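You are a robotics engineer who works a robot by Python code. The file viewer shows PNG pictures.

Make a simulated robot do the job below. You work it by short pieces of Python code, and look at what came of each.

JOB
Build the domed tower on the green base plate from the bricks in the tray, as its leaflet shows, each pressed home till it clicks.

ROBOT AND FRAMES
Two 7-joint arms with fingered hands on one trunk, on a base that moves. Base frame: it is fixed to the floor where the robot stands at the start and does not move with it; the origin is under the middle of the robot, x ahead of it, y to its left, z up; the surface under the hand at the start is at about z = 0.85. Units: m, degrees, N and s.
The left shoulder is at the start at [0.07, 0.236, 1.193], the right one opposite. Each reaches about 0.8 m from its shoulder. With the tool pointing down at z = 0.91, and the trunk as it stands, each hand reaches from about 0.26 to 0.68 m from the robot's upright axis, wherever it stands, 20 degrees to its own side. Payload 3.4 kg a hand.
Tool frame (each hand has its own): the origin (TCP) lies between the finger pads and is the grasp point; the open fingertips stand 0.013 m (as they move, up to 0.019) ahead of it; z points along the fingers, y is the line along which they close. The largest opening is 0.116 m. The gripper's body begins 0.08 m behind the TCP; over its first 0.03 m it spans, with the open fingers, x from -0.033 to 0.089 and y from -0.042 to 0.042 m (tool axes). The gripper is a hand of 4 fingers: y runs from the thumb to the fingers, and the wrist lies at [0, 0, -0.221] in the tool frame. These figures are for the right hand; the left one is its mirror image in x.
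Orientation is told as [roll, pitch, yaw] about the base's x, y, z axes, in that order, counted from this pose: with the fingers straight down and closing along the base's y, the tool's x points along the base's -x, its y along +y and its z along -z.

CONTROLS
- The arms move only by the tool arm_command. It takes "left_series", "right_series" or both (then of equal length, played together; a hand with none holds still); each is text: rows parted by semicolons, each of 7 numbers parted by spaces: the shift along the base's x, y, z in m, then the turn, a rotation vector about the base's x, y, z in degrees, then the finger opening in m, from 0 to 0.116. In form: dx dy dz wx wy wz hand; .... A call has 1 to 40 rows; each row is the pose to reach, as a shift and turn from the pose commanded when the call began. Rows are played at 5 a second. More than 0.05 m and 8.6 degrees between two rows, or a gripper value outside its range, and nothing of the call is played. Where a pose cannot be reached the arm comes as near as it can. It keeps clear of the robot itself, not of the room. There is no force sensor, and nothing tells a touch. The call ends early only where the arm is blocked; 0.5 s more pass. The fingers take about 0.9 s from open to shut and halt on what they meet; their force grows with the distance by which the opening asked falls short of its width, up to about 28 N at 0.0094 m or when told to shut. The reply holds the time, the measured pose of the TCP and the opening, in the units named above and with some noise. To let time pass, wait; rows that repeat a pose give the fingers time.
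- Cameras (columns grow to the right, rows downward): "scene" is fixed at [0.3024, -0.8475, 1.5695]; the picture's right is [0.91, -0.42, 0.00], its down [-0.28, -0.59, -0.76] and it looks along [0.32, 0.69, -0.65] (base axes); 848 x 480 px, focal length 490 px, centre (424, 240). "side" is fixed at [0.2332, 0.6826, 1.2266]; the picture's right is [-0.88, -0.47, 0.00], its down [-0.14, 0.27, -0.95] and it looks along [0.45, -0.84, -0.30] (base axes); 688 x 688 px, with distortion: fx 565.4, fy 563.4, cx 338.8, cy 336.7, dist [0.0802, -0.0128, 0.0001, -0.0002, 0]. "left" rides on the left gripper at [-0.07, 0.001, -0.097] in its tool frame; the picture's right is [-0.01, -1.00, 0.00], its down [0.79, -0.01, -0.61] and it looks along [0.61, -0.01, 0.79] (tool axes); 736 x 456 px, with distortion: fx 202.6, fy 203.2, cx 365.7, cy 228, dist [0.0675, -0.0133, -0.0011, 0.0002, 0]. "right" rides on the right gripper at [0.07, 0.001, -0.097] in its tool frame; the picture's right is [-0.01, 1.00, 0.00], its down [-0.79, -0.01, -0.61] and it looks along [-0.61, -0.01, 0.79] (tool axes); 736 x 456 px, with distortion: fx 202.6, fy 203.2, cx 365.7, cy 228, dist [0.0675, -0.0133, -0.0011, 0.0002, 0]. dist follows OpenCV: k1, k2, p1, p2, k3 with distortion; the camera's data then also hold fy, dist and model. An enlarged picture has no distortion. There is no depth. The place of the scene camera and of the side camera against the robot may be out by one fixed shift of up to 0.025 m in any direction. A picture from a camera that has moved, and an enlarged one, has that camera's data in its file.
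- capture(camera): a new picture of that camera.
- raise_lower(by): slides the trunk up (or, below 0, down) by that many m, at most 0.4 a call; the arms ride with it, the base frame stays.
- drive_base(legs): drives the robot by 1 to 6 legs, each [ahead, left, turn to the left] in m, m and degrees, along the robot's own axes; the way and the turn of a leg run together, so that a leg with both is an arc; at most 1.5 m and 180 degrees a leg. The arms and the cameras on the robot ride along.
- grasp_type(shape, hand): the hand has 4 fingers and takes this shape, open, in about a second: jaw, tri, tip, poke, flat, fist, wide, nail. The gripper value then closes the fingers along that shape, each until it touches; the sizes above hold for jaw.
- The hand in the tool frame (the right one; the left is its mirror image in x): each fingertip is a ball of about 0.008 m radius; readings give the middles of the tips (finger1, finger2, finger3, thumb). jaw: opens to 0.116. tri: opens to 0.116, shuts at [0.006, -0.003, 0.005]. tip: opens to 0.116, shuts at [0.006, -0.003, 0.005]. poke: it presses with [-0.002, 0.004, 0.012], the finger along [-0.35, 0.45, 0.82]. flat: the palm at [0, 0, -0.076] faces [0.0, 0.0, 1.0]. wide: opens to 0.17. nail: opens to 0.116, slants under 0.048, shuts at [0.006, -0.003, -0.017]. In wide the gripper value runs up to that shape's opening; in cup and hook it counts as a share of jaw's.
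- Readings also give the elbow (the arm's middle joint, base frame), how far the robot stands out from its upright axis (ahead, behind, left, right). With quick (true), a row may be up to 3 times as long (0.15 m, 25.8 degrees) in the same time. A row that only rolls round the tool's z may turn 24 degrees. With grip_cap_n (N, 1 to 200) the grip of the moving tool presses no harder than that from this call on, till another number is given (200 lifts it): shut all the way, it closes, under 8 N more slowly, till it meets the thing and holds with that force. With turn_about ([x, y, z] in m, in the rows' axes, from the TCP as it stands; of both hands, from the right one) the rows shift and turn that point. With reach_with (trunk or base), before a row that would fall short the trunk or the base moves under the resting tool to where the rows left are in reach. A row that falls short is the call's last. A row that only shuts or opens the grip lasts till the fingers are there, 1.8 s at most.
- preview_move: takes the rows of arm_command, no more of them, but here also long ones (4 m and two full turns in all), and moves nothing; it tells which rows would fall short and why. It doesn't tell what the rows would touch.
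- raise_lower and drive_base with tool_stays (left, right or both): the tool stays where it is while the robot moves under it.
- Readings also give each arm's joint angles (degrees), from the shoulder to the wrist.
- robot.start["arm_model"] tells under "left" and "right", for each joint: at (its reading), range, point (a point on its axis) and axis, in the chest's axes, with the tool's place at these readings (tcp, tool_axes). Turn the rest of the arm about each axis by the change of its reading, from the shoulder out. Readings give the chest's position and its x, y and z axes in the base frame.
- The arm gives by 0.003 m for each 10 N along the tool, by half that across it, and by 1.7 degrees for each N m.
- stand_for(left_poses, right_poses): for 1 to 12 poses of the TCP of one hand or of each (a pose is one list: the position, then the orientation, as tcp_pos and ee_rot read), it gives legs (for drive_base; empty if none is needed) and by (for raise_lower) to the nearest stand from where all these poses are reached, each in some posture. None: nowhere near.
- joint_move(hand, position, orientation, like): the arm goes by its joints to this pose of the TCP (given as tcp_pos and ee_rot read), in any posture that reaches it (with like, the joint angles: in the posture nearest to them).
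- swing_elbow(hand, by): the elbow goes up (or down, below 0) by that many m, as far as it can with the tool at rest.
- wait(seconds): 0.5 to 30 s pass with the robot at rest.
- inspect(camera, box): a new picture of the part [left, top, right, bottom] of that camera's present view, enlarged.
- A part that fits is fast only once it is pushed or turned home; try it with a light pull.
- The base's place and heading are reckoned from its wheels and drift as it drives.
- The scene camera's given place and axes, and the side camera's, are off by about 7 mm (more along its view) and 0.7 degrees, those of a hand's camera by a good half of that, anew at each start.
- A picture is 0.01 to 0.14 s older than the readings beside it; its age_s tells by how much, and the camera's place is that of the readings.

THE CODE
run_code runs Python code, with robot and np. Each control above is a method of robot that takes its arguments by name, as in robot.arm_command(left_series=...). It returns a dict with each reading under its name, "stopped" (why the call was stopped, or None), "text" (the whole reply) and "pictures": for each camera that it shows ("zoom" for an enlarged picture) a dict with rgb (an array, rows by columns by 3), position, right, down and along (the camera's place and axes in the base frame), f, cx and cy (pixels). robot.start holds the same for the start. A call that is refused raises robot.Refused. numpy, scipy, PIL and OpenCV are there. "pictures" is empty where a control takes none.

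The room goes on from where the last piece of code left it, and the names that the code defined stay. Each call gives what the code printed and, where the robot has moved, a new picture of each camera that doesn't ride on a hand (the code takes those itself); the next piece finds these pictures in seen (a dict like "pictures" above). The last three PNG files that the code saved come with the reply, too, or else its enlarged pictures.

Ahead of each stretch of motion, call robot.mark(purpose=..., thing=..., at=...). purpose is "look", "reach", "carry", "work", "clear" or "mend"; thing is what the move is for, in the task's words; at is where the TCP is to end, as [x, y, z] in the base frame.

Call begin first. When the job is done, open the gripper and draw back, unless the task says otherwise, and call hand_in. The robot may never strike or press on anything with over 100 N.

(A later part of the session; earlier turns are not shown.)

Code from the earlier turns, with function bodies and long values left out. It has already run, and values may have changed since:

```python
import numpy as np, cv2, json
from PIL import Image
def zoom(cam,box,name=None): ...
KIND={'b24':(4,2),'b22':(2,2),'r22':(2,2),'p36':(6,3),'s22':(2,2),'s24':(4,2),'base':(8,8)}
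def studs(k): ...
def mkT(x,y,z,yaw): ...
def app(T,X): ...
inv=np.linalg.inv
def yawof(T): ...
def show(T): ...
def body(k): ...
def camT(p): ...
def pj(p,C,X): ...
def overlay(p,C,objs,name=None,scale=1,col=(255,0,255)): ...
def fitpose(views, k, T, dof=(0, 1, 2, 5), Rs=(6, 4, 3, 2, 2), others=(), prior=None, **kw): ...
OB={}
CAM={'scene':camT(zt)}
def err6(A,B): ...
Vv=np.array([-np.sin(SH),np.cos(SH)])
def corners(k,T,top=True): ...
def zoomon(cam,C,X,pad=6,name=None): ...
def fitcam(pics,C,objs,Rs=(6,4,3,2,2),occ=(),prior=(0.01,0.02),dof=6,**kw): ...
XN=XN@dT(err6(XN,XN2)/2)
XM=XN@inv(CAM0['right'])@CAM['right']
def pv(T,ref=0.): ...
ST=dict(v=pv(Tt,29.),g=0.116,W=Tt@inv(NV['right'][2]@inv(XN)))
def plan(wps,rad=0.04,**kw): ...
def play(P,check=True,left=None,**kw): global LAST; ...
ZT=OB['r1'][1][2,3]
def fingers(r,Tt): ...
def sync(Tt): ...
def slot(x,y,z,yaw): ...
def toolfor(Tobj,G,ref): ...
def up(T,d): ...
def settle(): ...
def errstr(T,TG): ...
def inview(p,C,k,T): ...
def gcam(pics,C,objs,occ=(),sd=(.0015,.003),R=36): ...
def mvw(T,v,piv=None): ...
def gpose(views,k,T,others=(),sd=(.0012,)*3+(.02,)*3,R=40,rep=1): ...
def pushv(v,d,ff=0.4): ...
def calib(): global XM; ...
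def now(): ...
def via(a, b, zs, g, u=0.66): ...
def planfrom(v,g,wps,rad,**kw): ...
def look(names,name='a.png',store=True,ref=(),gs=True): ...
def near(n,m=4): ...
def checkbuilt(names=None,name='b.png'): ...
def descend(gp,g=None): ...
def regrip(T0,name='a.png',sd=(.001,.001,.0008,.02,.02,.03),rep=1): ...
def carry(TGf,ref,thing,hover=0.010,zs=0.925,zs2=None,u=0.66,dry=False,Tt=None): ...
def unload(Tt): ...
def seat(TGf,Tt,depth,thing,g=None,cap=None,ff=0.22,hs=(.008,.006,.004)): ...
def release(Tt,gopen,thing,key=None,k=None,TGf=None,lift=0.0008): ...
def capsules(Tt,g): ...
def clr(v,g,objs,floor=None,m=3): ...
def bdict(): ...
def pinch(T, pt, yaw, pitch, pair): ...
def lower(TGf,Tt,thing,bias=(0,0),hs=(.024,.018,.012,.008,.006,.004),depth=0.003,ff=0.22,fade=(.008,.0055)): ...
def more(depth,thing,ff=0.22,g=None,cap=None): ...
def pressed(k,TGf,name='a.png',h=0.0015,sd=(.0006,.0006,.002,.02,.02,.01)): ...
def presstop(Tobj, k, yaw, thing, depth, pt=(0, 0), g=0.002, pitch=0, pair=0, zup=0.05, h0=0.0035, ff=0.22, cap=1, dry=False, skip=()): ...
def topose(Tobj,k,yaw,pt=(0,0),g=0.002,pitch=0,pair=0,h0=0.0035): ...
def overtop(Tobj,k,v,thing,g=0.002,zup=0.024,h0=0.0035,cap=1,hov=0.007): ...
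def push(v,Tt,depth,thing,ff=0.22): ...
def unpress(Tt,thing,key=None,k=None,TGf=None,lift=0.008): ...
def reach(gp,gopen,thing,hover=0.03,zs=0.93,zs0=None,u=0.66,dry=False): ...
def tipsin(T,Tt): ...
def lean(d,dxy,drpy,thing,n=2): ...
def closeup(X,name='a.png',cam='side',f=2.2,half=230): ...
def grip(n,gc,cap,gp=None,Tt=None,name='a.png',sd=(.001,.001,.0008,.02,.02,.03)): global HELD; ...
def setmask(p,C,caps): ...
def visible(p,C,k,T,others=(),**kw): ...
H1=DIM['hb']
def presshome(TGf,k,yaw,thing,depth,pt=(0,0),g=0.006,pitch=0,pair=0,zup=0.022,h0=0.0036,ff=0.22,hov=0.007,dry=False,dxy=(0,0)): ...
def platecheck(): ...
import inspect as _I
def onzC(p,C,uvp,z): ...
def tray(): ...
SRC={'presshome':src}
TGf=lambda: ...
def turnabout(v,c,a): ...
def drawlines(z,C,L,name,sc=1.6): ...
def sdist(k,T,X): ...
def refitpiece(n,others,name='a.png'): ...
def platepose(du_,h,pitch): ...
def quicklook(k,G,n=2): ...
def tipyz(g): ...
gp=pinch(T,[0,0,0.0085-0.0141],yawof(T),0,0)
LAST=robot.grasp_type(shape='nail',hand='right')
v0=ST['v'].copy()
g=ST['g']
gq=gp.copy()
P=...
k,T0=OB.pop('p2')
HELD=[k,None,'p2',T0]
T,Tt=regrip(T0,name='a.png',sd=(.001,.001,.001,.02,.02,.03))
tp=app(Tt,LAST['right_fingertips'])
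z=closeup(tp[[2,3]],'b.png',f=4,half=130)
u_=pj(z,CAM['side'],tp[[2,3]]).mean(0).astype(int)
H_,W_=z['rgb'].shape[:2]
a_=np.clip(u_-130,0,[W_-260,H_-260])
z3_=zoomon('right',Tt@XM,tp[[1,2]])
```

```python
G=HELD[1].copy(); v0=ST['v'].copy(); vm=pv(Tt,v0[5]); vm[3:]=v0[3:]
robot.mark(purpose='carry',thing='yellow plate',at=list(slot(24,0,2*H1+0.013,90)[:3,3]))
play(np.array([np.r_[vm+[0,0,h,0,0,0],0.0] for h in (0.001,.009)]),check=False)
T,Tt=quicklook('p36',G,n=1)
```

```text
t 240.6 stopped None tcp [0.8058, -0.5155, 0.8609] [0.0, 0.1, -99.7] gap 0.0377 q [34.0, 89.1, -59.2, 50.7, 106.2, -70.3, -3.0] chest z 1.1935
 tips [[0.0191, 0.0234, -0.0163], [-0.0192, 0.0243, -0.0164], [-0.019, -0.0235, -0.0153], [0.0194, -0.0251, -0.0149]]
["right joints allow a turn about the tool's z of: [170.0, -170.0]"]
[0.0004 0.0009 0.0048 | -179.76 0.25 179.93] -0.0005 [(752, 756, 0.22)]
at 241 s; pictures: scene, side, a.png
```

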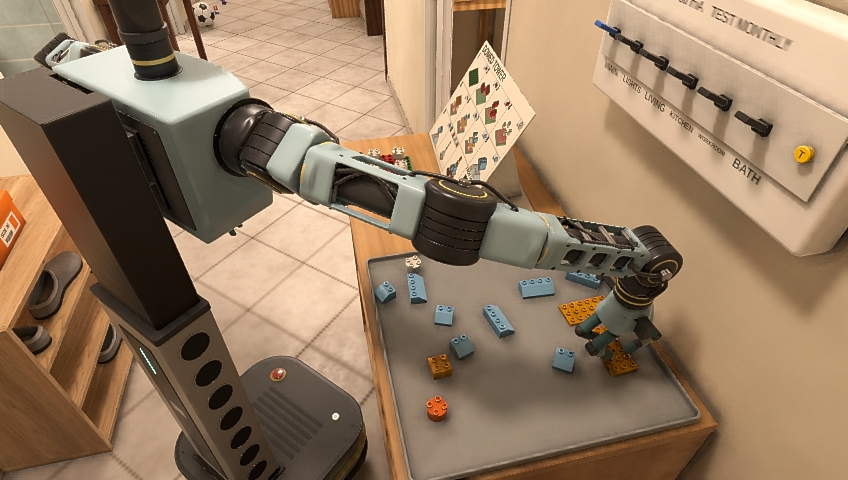

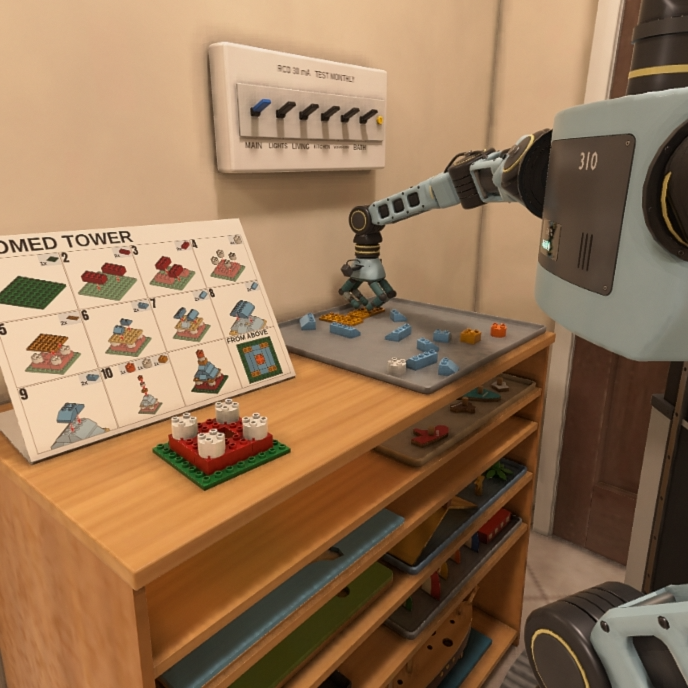

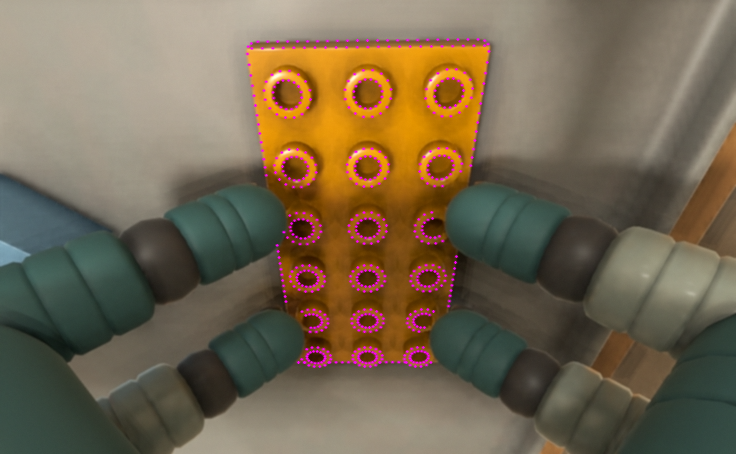

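```python
OB['p2']=['p36',mkT(T[0,3],T[1,3],ZT,yawof(T))]
T,Tt=refitpiece('p2',['s4','p1'],name=None); sync(Tt)
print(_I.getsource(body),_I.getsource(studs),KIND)
SHAPE='jaw'
Ts=OB['s4'][1]; gp=pinch(Ts,[0,0.0025,0.0113],yawof(Ts)+90,0,1); print(gp,clr(gp,0.044,tray(),floor=ZT,m=5))
print(clr(np.r_[ST['v'][:2],0.896,ST['v'][3:]],0.116,tray()))
z=zoom('side',[90,305,165,365],'a.png'); z=zoom('side',[155,300,230,355],'b.png'); z=zoom('side',[225,330,295,390],'c.png')
```

```text
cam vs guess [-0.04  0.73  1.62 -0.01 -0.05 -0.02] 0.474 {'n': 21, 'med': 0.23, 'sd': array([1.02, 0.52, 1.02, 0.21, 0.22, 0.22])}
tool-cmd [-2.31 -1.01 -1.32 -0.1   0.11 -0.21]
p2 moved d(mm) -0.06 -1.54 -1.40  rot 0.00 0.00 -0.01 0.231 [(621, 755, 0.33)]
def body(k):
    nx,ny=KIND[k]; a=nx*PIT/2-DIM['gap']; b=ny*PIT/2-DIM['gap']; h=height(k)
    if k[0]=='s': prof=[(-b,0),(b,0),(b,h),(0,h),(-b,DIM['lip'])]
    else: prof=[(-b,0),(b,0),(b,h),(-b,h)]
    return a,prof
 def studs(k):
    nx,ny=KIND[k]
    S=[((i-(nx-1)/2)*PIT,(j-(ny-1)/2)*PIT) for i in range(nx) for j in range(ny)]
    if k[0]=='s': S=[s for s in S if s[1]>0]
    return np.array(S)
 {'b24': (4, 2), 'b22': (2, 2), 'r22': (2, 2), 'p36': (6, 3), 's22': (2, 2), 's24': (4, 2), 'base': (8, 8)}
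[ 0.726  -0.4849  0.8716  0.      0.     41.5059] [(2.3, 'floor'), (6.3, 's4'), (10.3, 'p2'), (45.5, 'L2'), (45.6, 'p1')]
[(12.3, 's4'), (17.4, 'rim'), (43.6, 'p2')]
at 242 s; pictures: a.png, b.png, c.png
```

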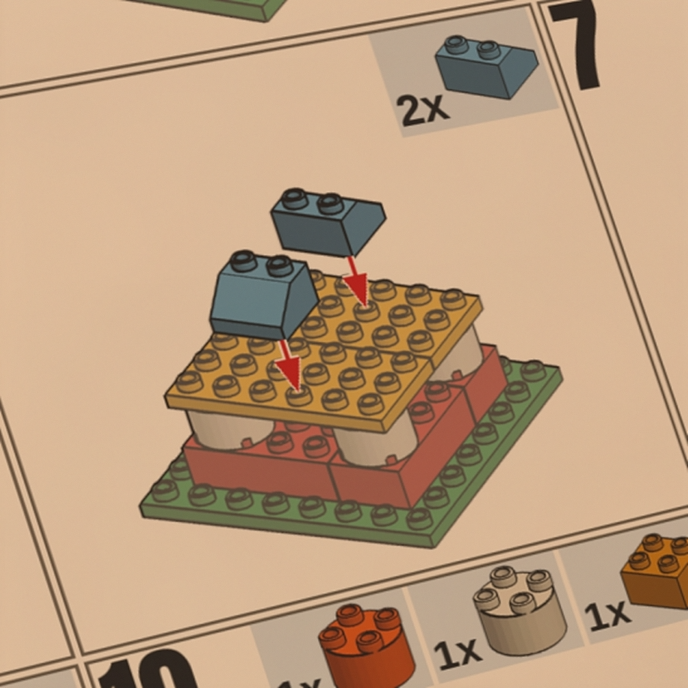

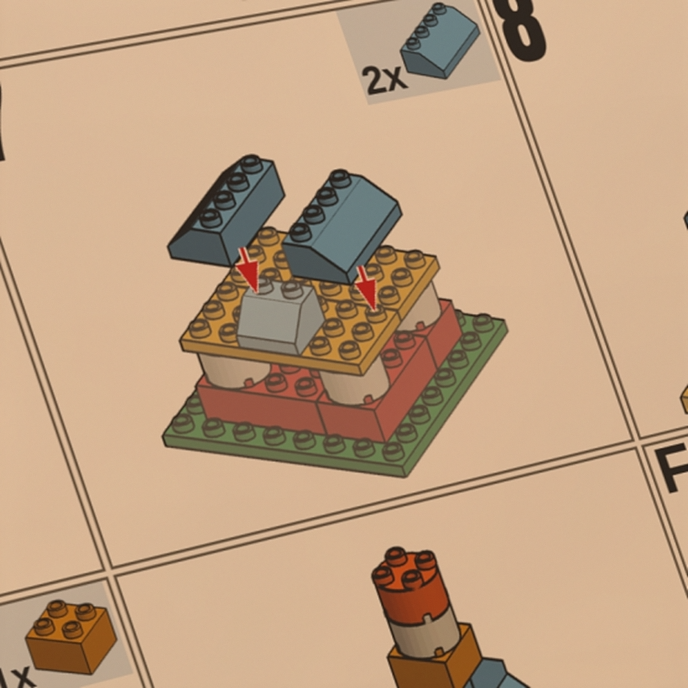

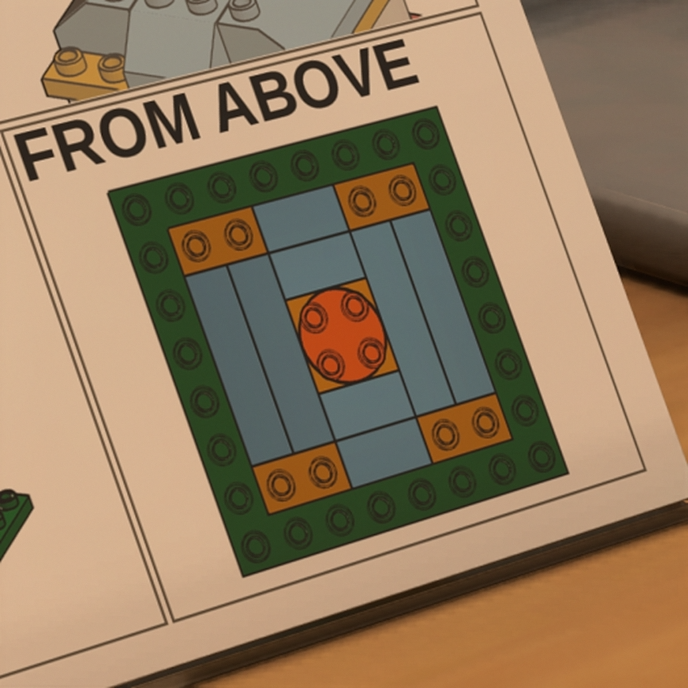

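```python
Tt=now(); sync(Tt); v0=ST['v'].copy()
robot.mark(purpose='reach',thing='small blue slope',at=list(gp[:3]))
SHAPE='nail'
P=plan([np.r_[v0[:2],0.880,0,0,v0[5],0.06],np.r_[v0[:2]+(gp[:2]-v0[:2])*0.35,0.899,0,0,v0[5]+30,0.06]],rad=0.01,ramp=(1,1)); print(len(P)); play(P,grip_cap_n=20)
SHAPE='jaw'; print(clr(ST['v'],0.116,tray()))
LAST=robot.grasp_type(shape='jaw',hand='right'); ST['g']=0.116; v0=ST['v'].copy()
P=plan([np.r_[v0[:2]+(gp[:2]-v0[:2])*0.5,0.901,0,0,(v0[5]+gp[5])/2,0.044],np.r_[gp[:2],0.900,gp[3:],0.044],np.r_[gp+[0,0,.018,0,0,0],0.044]],rad=0.005,ramp=(1,2))
P=np.r_[P,[np.r_[gp+[0,0,h,0,0,0],0.044] for h in (.011,.005,.0015,0.0003)]]
print(len(P),min(clr(p[:6],p[6],tray(),m=1)[0] for p in P)); assert min(clr(p[:6],p[6],tray(),m=1)[0] for p in P)[0]>3
play(P)
p2_=OB.pop('p2'); Z,C,Cn,Tt=look(['s4','p1','L3','L4'],store=False); OB['p2']=p2_; tipsin(Ts,Tt)
```

```text
7
t 243.9 stopped None tcp [0.7801, -0.5067, 0.8991] [0.0, 0.1, -70.0] gap 0.0601 q [38.6, 101.3, -66.4, 66.9, 110.2, -69.1, -27.4] chest z 1.192
 tips [[0.0192, 0.0374, -0.0066], [-0.0192, 0.0378, -0.0059], [-0.0191, -0.0379, -0.0056], [0.019, -0.0382, -0.0062]]
["right joints allow a turn about the tool's z of: [200.0, -140.0]"]
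[(12.8, 's4'), (24.1, 'p2'), (24.4, 'p1')]
20 (6.3, 's4')
t 249.2 stopped None tcp [0.7333, -0.4881, 0.8735] [0.2, 0.0, 41.2] gap 0.0442 q [44.6, 109.0, -79.8, 82.7, 110.3, -59.8, -132.9] chest z 1.192
 tips [[0.0197, 0.0302, 0.0038], [-0.0187, 0.0299, 0.0051], [-0.0192, -0.0294, 0.0044], [0.0189, -0.0303, 0.0047]]
["right joints allow a turn about the tool's z of: [330.0, -40.0]"]
cam vs guess [-0.36 -0.3   0.15 -0.1   0.22  0.02] 0.362 {'n': 1210, 'med': 0.32, 'sd': array([0.08, 0.11, 0.14, 0.04, 0.03, 0.03])}
tool-cmd [ 2.56 -2.31  1.28  0.31 -0.08 -0.14]
tips in piece [[-26.8, 2.3, 14.0], [-26.4, 40.7, 12.8], [32.9, 41.0, 13.1], [33.7, 2.9, 12.8]]
at 249 s; pictures: scene, side, a.png
```

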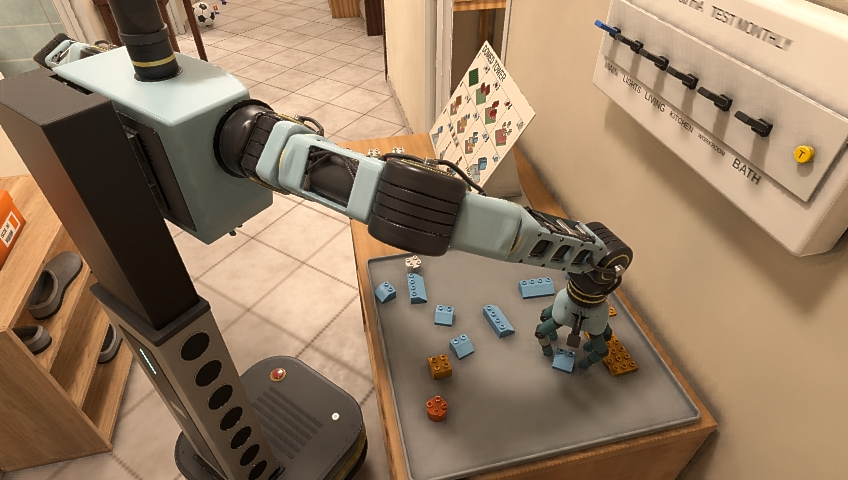

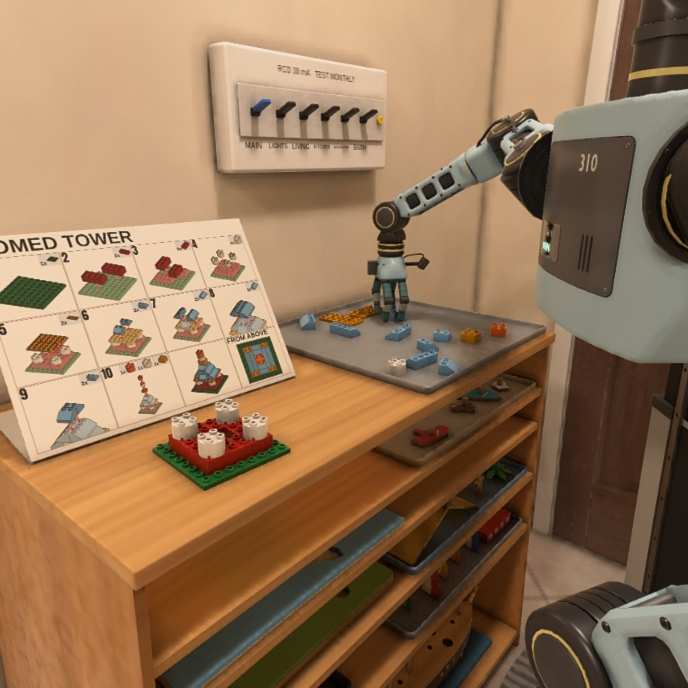

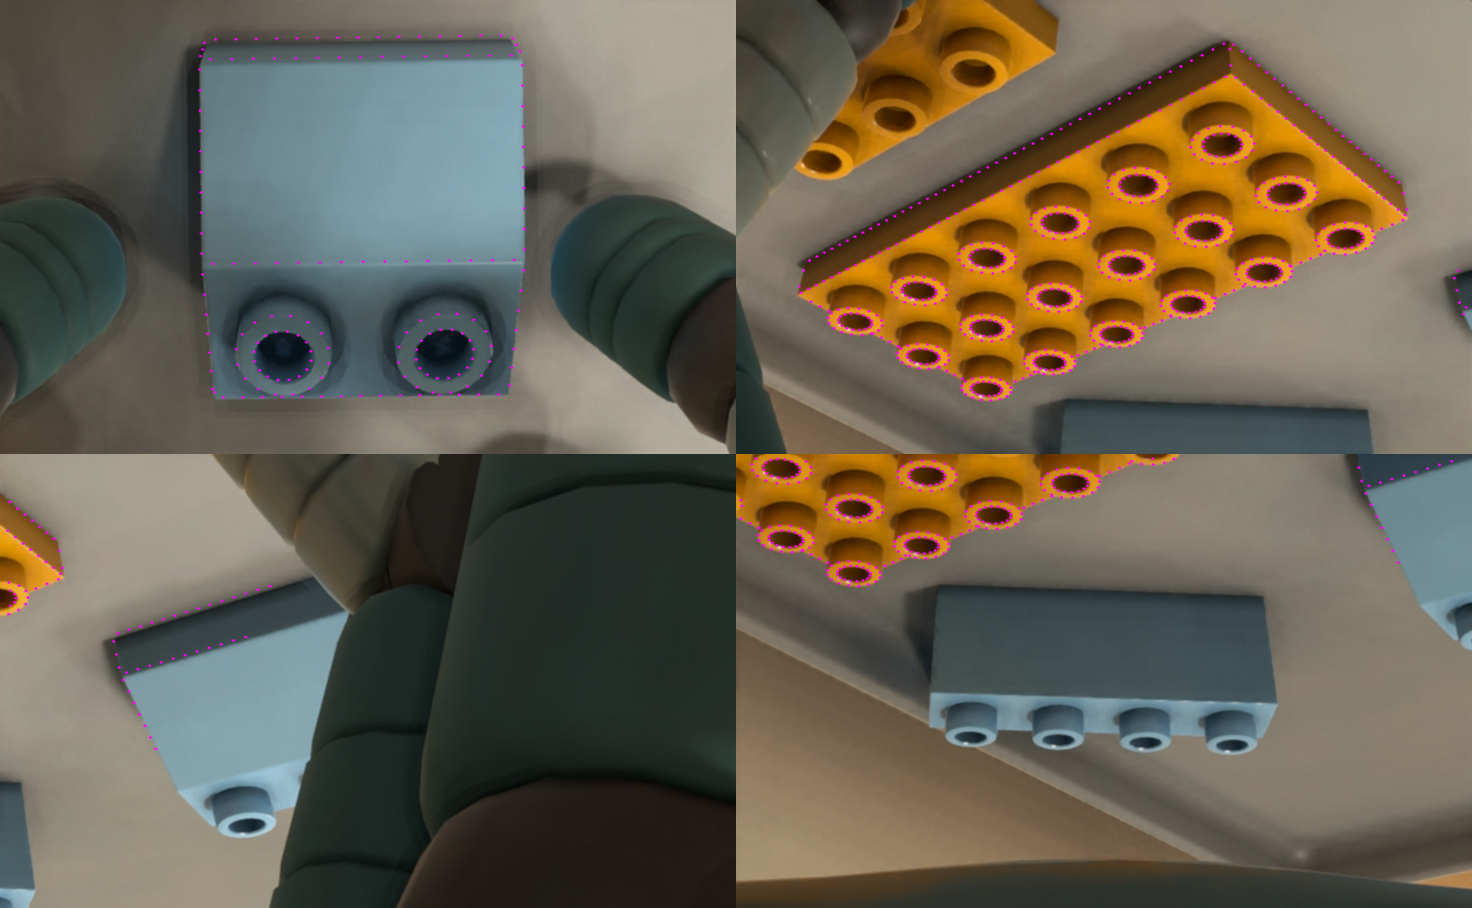

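```python
k,T0=OB['p2']; z=zoomon('right',C,corners(k,T0),pad=10); setmask(z,C,fingers(LAST,Tt))
T_,s=gpose([(z,C)],k,T0,sd=(.0015,.0015,1e-6,1e-6,1e-6,.02)); T_,i=fitpose([(z,C)],k,T_,Rs=(4,3,2,2),step=0.001); print('p2',errstr(T_,T0),s,i); OB['p2']=[k,mkT(T_[0,3],T_[1,3],ZT,yawof(T_))]
gp=pinch(Ts,[0,0.0025,0.011],yawof(Ts)+90,0,1)
T,Tt=grip('s4',0.020,4,gp,Tt)
```

```text
p2 d(mm) 1.87 1.52 1.52  rot -0.00 -0.00 0.04 0.25239176209285086 [(253, 278, 0.31)]
t 251.4 stopped None tcp [0.7294, -0.4852, 0.8721] [0.1, 0.2, 41.7] gap 0.0245 q [44.5, 109.4, -80.2, 83.8, 110.2, -59.1, -132.8] chest z 1.192
 tips [[0.0189, 0.0218, 0.0052], [-0.0189, 0.0139, 0.0028], [-0.0189, -0.0132, 0.0038], [0.0182, -0.0206, 0.0052]]
["right joints allow a turn about the tool's z of: [330.0, -40.0]"]
moved d(mm) -1.85 1.44 0.18  rot -0.20 -0.88 -0.08 0.341 [(242, 263, 0.51)]
in hand [0.0202 0.0013 0.0157 | -179.55 1.04 -89.60] tool-cmd [-1.41  0.16 -0.02  0.19  0.16  0.31]
[[-20.3, 1.3, 10.8], [-12.6, 39.1, 12.8], [14.5, 39.3, 11.3], [22.1, 2.2, 10.0]]
at 251 s; pictures: scene, side, a.png
```

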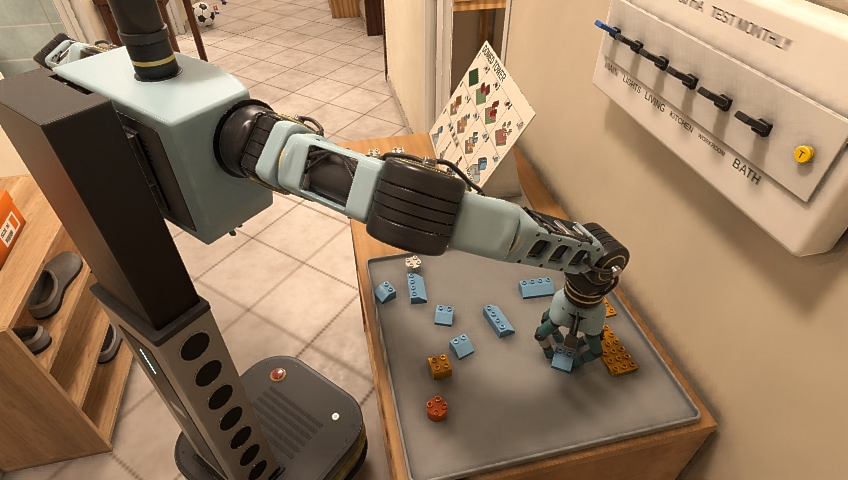

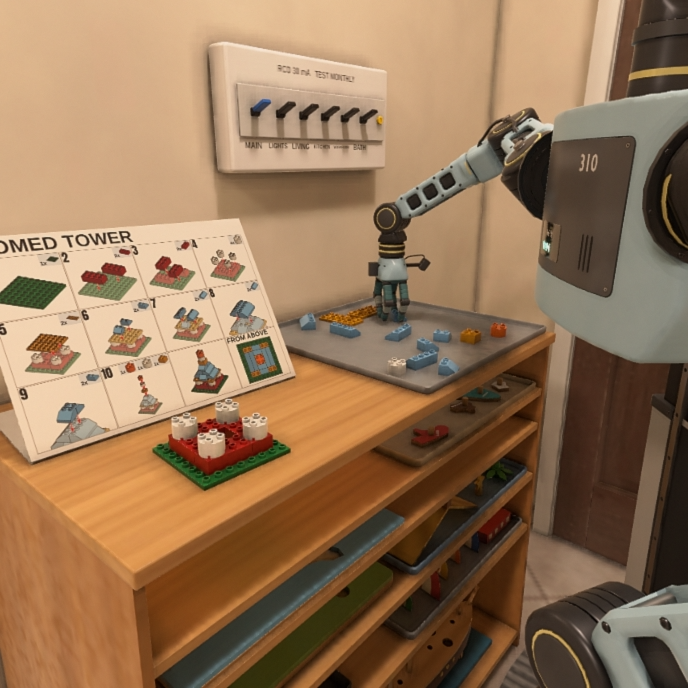

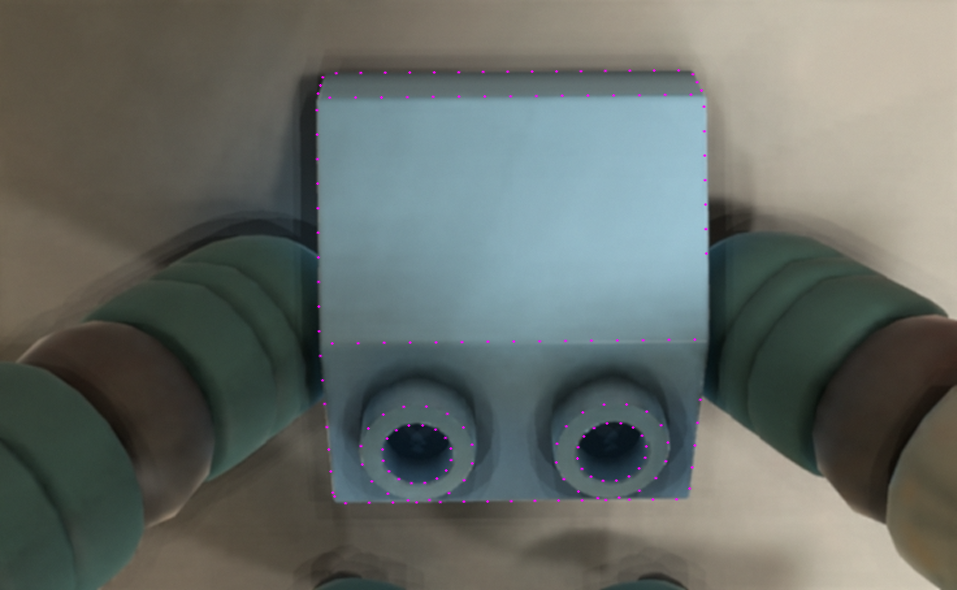

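```python
def measure2(k,TGf,names,Tguess=None,name='a.png',sd=(.001,)*3+(.02,)*3,rep=1,inhand=True,extra=()):
    f=settle(); Cn=camT(f); Cg=ST['W']@Cn@inv(XN)@XM; Tt=Cg@inv(XM)
    T=Tt@HELD[1] if Tguess is None else Tguess
    caps=fingers(LAST,Tt); ob=[tuple(OB[n]) for n in names]
    zh=zoomon('right',Cg,corners(k,T),pad=10); Z=[zh]+[zoomon('right',Cg,corners(*o)) for o in ob]; Z=[z for z in Z if z is not None]
    for z in Z: setmask(z,Cg,caps)
    C,s=gcam(Z,Cg,ob,occ=[(k,T)],sd=(.0012,.003))
    if Tguess is None: T=C@inv(XM)@HELD[1]
    C,i=fitcam(Z,C,ob,Rs=(3,2,2),occ=[(k,T)],prior=(0.003,0.005),step=0.002,ns=12)
    print('cam vs guess',(err6(Cg,C)*[1e3,1e3,1e3,57,57,57]).round(2),round(s,3),i)
    Tt=C@inv(XM); caps=fingers(LAST,Tt); setmask(zh,C,caps)
    if Tguess is None: T=Tt@HELD[1]
    T1,s=gpose([(zh,C)],k,T,ob,sd=sd,rep=rep); T2,i2=fitpose([(zh,C)],k,T1,dof=range(6),Rs=(4,3,2,2),others=ob,step=0.001,prior=[.003]*3+[.1]*3)
    print('OFFSET  :',errstr(T2,TGf()),round(s,3),i2); print('tool-cmd',((pv(Tt,ST['v'][5])-ST['v'])*[1e3,1e3,1e3,1,1,1]).round(2))
    if inhand: HELD[1]=inv(Tt)@T2; print('in hand',show(HELD[1]))
    tipsin(T2,Tt)
    if name:
        a=overlay(Z[1],C,[(k,T2)]+ob); zs=zoomon('scene',CAM['scene'],corners(k,T2)); zd=zoomon('side',CAM['side'],corners(k,T2))
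        def crop(z,cam,half):
            u=pj(z,CAM[cam],app(T2,[0,0,.008]))[0].astype(int); H,W=z['rgb'].shape[:2]; o=np.clip(u-half,0,[W-2*half,H-2*half]); return cv2.resize(z['rgb'][o[1]:o[1]+2*half,o[0]:o[0]+2*half],(456,456),interpolation=cv2.INTER_CUBIC)
        a=cv2.resize(a,(736,456)); Image.fromarray(np.concatenate([a,crop(zs,'scene',130),crop(zd,'side',110)],1)).save(name)
    return T2,Tt
TGf=lambda:OB['p2'][1]@mkT(0,-0.008,0.006,0)
vh=toolfor(up(TGf(),0.009),HELD[1],-10); v0=ST['v'].copy(); g=ST['g']; print(vh)
P=plan([np.r_[v0[:2],0.891,v0[3:],g],np.r_[vh[:2],0.892,vh[3:],g],np.r_[vh,g]],rad=0.008,ramp=(2,3)); print(len(P),min(clr(p[:6],0.011,tray(),m=1)[0] for p in P))
robot.mark(purpose='carry',thing='small blue slope',at=list(vh[:3])); play(P)
T,Tt=measure2('s22',TGf,['p2','p1'],sd=(.001,.001,.001,.05,.05,.02),rep=2)
```

```text
[ 0.8125 -0.5159  0.886   1.0481  0.4391 -9.1657]
10 (6.7, 'p2')
t 253.9 stopped None tcp [0.8156, -0.5161, 0.886] [1.2, 0.8, -9.3] gap 0.0244 q [46.9, 86.5, -63.5, 44.6, 101.4, -77.6, -95.7] chest z 1.192
 tips [[0.0189, 0.0218, 0.0052], [-0.0189, 0.0139, 0.0028], [-0.0189, -0.0132, 0.0038], [0.0182, -0.0206, 0.0052]]
["right joints allow a turn about the tool's z of: [260.0, -70.0]"]
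cam vs guess [ 0.02  0.5  -1.22  0.2   0.23  0.32] 0.319 {'n': 924, 'med': 0.48, 'sd': array([0.17, 0.26, 0.1 , 0.12, 0.07, 0.03])}
OFFSET  : d(mm) -1.48 0.68 7.99  rot 0.68 1.55 0.07 0.47 [(256, 264, 0.35)]
tool-cmd [-0.99  0.73 -1.3   0.53  0.56 -0.08]
in hand [0.0203 0.0015 0.0156 | 179.56 0.69 -89.75]
tips in piece [[-20.2, 1.3, 10.6], [-12.4, 39.1, 13.2], [14.6, 39.2, 11.9], [22.2, 2.2, 10.1]]
at 254 s; pictures: scene, side, a.png
```

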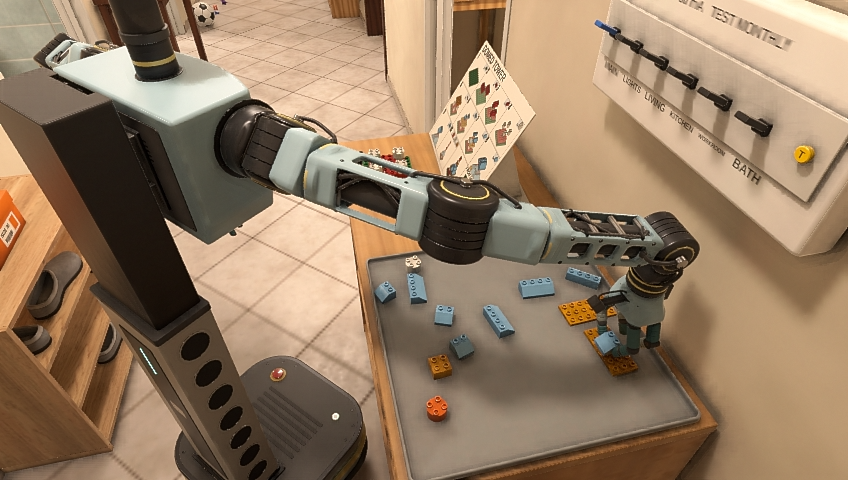

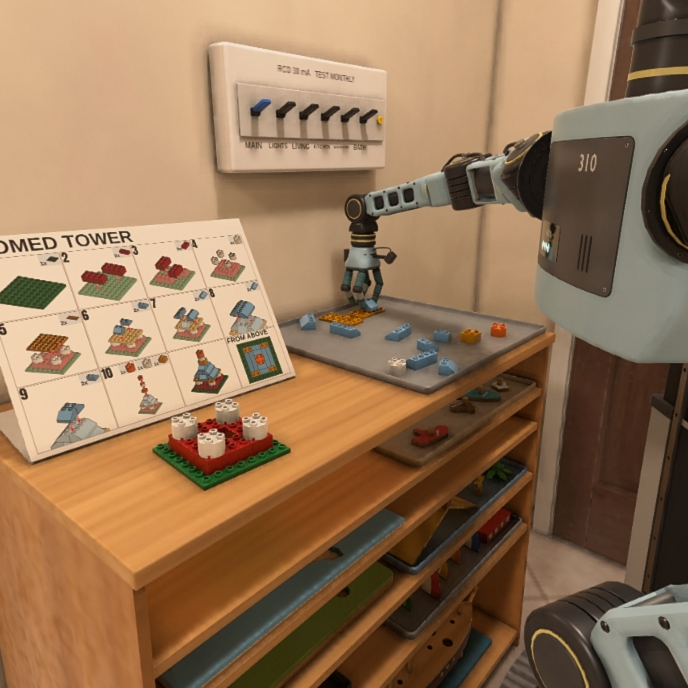

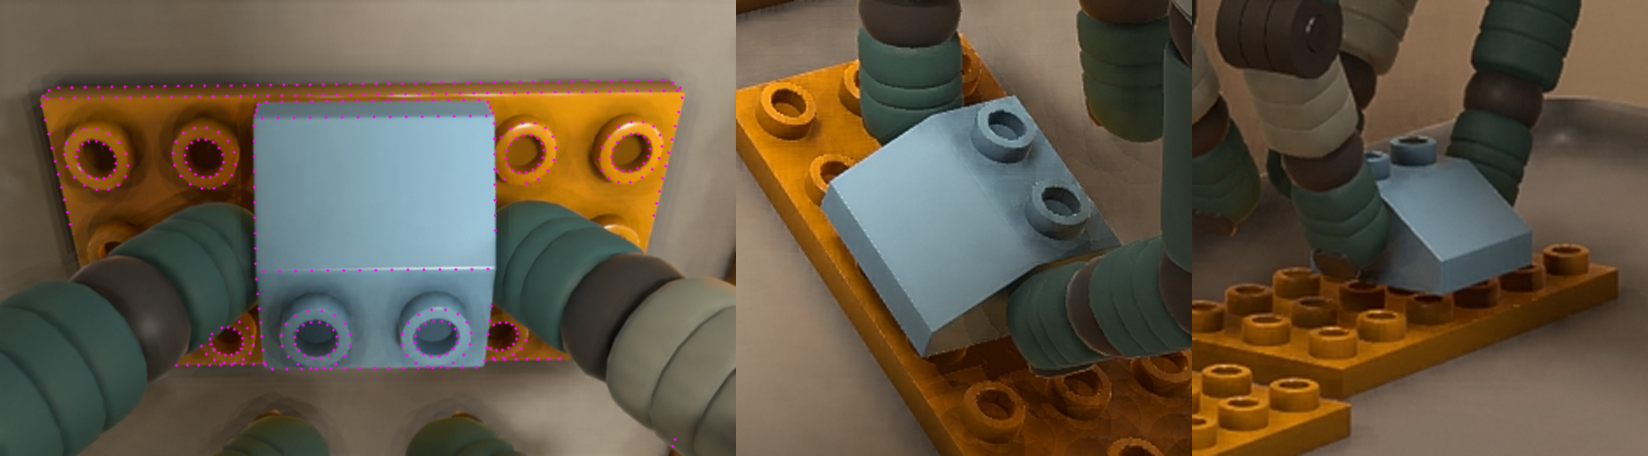

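```python
lower(TGf,Tt,'small blue slope',hs=(.007,.0055,.004),depth=0.0015)
T,Tt=measure2('s22',TGf,['p2','p1'],Tguess=up(TGf(),0.0036),sd=(.0006,.0006,.001,.02,.02,.02))
```

```text
t 254.9 stopped None tcp [0.8185, -0.5171, 0.8823] [0.0, -0.7, -9.4] gap 0.0248 q [45.5, 87.7, -64.3, 47.4, 102.0, -74.5, -94.1] chest z 1.192
 tips [[0.0189, 0.0218, 0.0052], [-0.0189, 0.0139, 0.0028], [-0.0189, -0.0132, 0.0038], [0.0182, -0.0206, 0.0052]]
["right joints allow a turn about the tool's z of: [260.0, -70.0]"]
cam vs guess [-0.29 -0.32 -1.17  0.1   0.33  0.26] 0.318 {'n': 904, 'med': 0.51, 'sd': array([0.16, 0.24, 0.1 , 0.11, 0.07, 0.03])}
OFFSET  : d(mm) -0.15 -0.02 3.92  rot -0.02 0.75 0.22 0.466 [(253, 264, 0.34)]
tool-cmd [-0.3  -0.12  1.03 -0.21  0.   -0.02]
in hand [0.0205 0.0019 0.0152 | 178.82 0.39 -89.99]
tips in piece [[-19.9, 1.4, 10.2], [-12.0, 39.1, 13.3], [15.1, 39.2, 12.1], [22.5, 2.1, 9.9]]
at 255 s; pictures: scene, side, a.png
```

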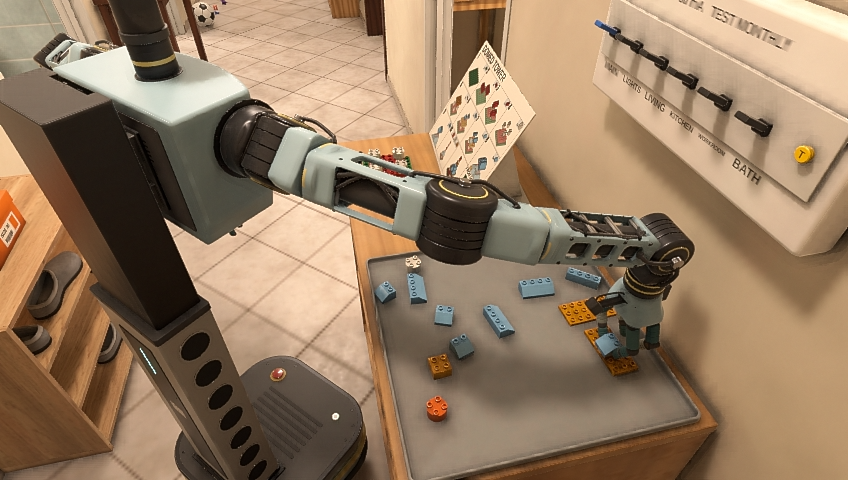

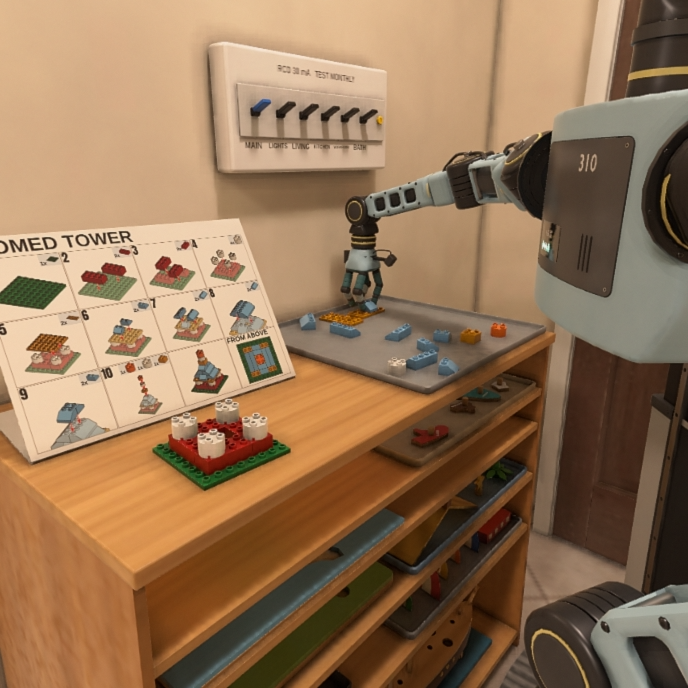

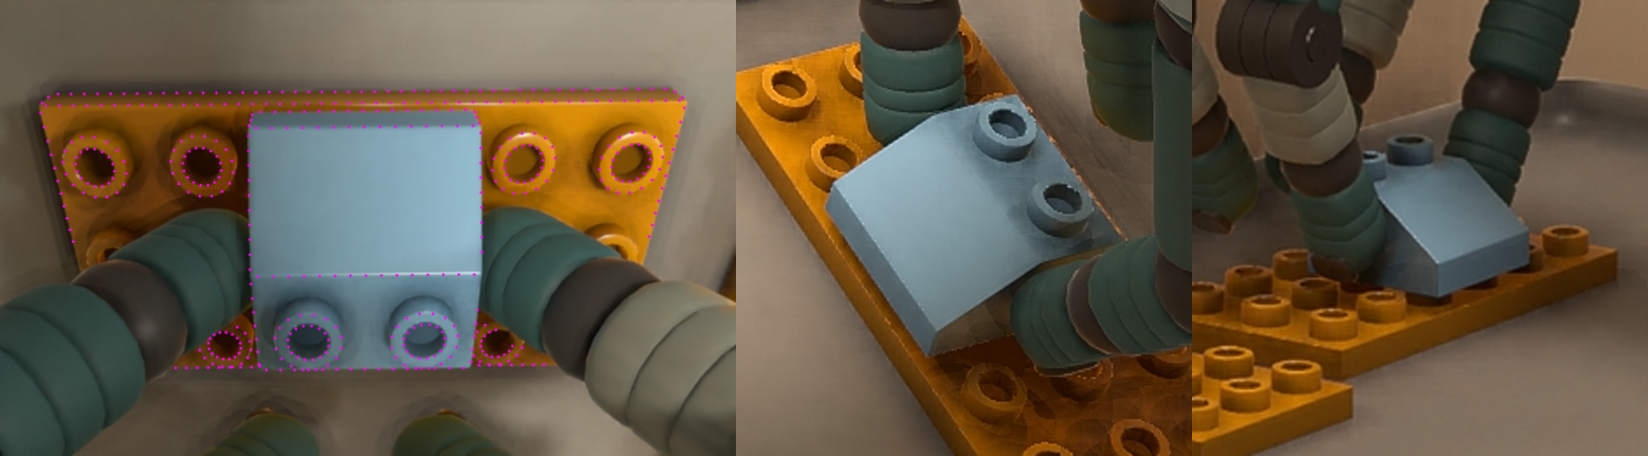

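```python
OBS=bdict
src=SRC['presshome'].replace("bdict()","OBS()"); exec(src); SRC['presshome']=src
def letgo(gopen,thing):
    robot.mark(purpose='clear',thing=thing,at=list(ST['v'][:3])); play([np.r_[ST['v'],gopen]],check=False)
letgo(0.042,'small blue slope')
T,Tt=measure2('s22',TGf,['p2','p1'],Tguess=up(TGf(),0.0036),sd=(.0006,.0006,.001,.02,.02,.02),name=None); sync(Tt)
OBS=tray
presshome(TGf,'s22',yawof(TGf())+90,'small blue slope',0.0085,pt=(0,0.0058),g=0.002,pair=1,zup=0.025,h0=0.0033)
T,Tt=measure2('s22',TGf,['p2','p1'],Tguess=up(TGf(),0.002),sd=(.0006,.0006,.0015,.05,.05,.02),rep=2)
```

```text
t 256.1 stopped None tcp [0.8173, -0.5176, 0.8796] [0.0, -0.7, -9.3] gap 0.0415 q [45.4, 87.6, -64.4, 47.2, 102.1, -74.4, -94.3] chest z 1.192
 tips [[0.0193, 0.0288, 0.0048], [-0.0188, 0.0278, 0.0051], [-0.0189, -0.0291, 0.0039], [0.0186, -0.0286, 0.0053]]
["right joints allow a turn about the tool's z of: [260.0, -70.0]"]
cam vs guess [-1.   -0.13 -0.13  0.1   0.25  0.27] 0.301 {'n': 974, 'med': 0.48, 'sd': array([0.16, 0.22, 0.09, 0.1 , 0.07, 0.03])}
OFFSET  : d(mm) -0.16 0.01 3.91  rot -0.13 0.41 0.08 0.475 [(265, 273, 0.33)]
tool-cmd [-0.54 -0.53 -0.08 -0.24 -0.07 -0.02]
in hand [0.0203 0.0024 0.0141 | 179.07 0.52 -89.85]
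tips in piece [[-26.4, 0.8, 9.5], [-25.5, 38.9, 9.8], [31.4, 39.2, 10.5], [31.0, 1.7, 8.5]]
way (5.6, 'it') others when home [(17.2, 'p2'), (32.9, 'rim')]
t 258.7 stopped None tcp [0.8247, -0.516, 0.8984] [-0.4, -0.4, -9.4] gap 0.0092 q [48.0, 86.4, -61.1, 45.3, 97.2, -78.5, -94.1] chest z 1.1915
 tips [[0.0194, 0.0111, 0.0043], [-0.0187, 0.0072, 0.0045], [-0.0188, -0.0162, 0.0042], [0.017, -0.0127, 0.0044]]
["right joints allow a turn about the tool's z of: [260.0, -70.0]"]
cam vs guess [-1.67 -0.26 -1.07 -0.09  0.16  0.37] 0.325 {'n': 1130, 'med': 0.56, 'sd': array([0.16, 0.29, 0.12, 0.13, 0.06, 0.03])}
OFFSET  : d(mm) -0.20 -0.09 3.27  rot -0.25 3.73 -0.14 0.489 [(163, 163, 0.26)]
tool-cmd [ 0.19  0.38  4.38  0.06 -0.48  0.08]
in hand [0.0271 0.0004 0.0334 | 175.79 -0.20 -89.77]
tips in piece [[-10.8, 5.5, 29.5], [-7.1, 43.5, 32.1], [16.3, 43.7, 32.5], [13.0, 8.0, 29.7]]
at 259 s; pictures: scene, side, a.png
```

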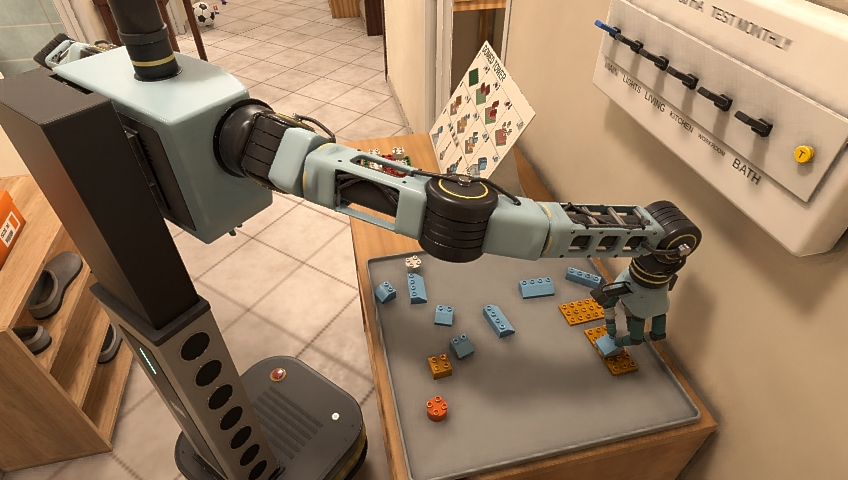

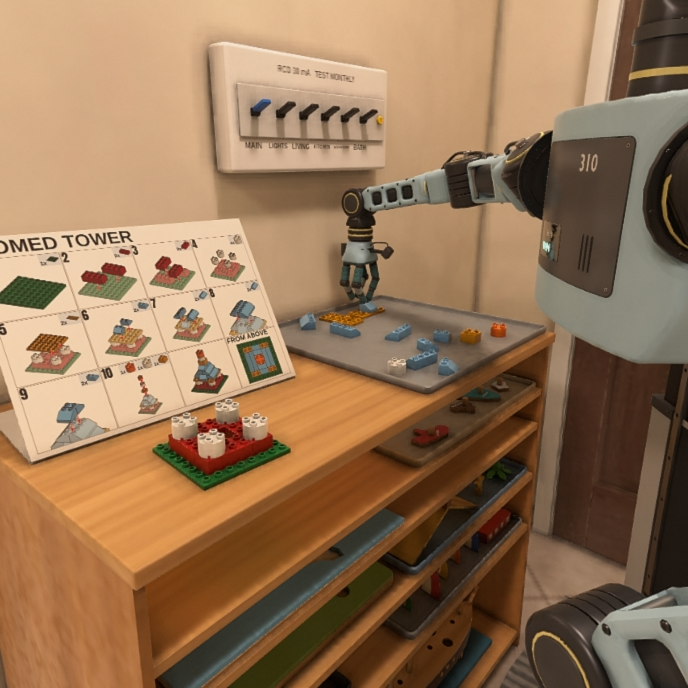

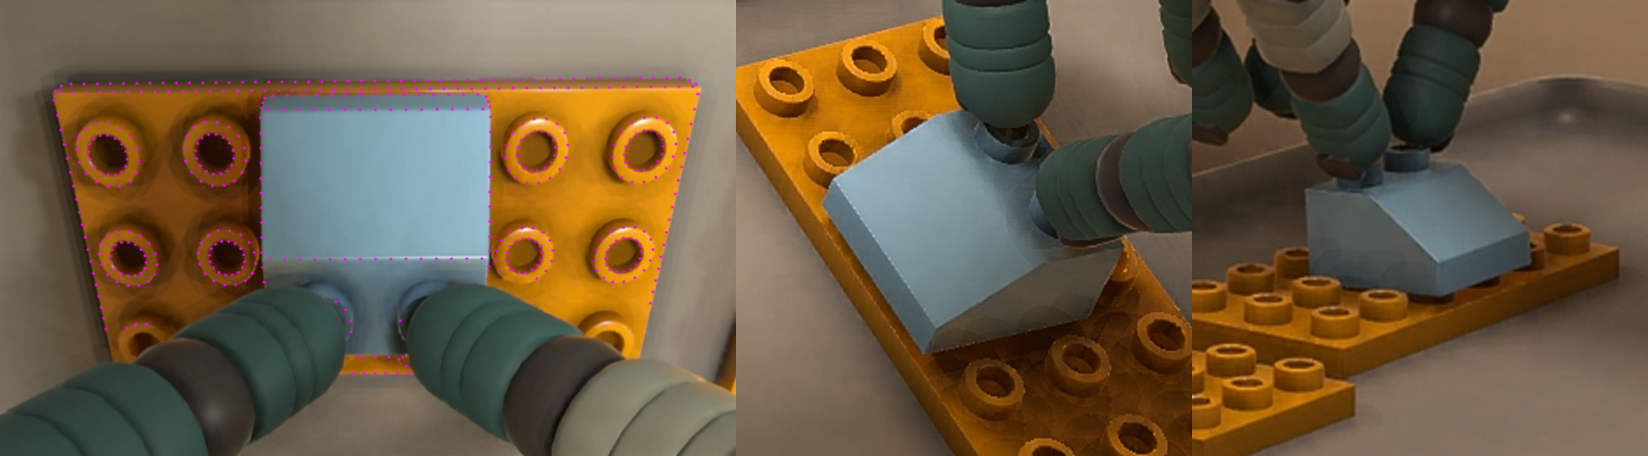

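```python
v0=ST['v'].copy(); P=[np.r_[pushv(v0,d,0.2),0.002] for d in (0.003,0.006,0.009,0.0115)]
robot.mark(purpose='work',thing='small blue slope',at=list(ST['vs'][:3])); play(np.array(P),check=False,grip_cap_n=8); ST['depth']+=0.0115
T,Tt=measure2('s22',TGf,['p2','p1'],Tguess=up(TGf(),0.001),sd=(.0006,.0006,.0015,.05,.05,.02),rep=2)
```

```text
t 260.0 stopped None tcp [0.8228, -0.5169, 0.8958] [-0.4, 0.0, -9.6] gap 0.0111 q [48.5, 84.4, -60.8, 42.2, 96.4, -79.1, -95.4] chest z 1.1917
 tips [[0.0194, 0.0111, 0.0043], [-0.0188, 0.0028, 0.0019], [-0.0187, -0.01, 0.0014], [0.017, -0.0127, 0.0044]]
["right joints allow a turn about the tool's z of: [260.0, -70.0]"]
cam vs guess [-0.06 -1.57 -0.26 -0.04  0.22  0.4 ] 0.317 {'n': 1097, 'med': 0.52, 'sd': array([0.16, 0.28, 0.12, 0.13, 0.06, 0.03])}
OFFSET  : d(mm) -0.21 -0.09 1.23  rot 0.38 -0.08 0.04 0.482 [(158, 161, 0.18)]
tool-cmd [-3.17  2.5  13.22  0.15 -0.14 -0.11]
in hand [0.0252 -0.0001 0.0329 | 179.99 -0.21 -90.15]
tips in piece [[-11.3, 5.8, 28.6], [-2.9, 44.0, 31.0], [9.9, 43.9, 31.6], [12.5, 8.2, 28.6]]
at 260 s; pictures: scene, side, a.png
```

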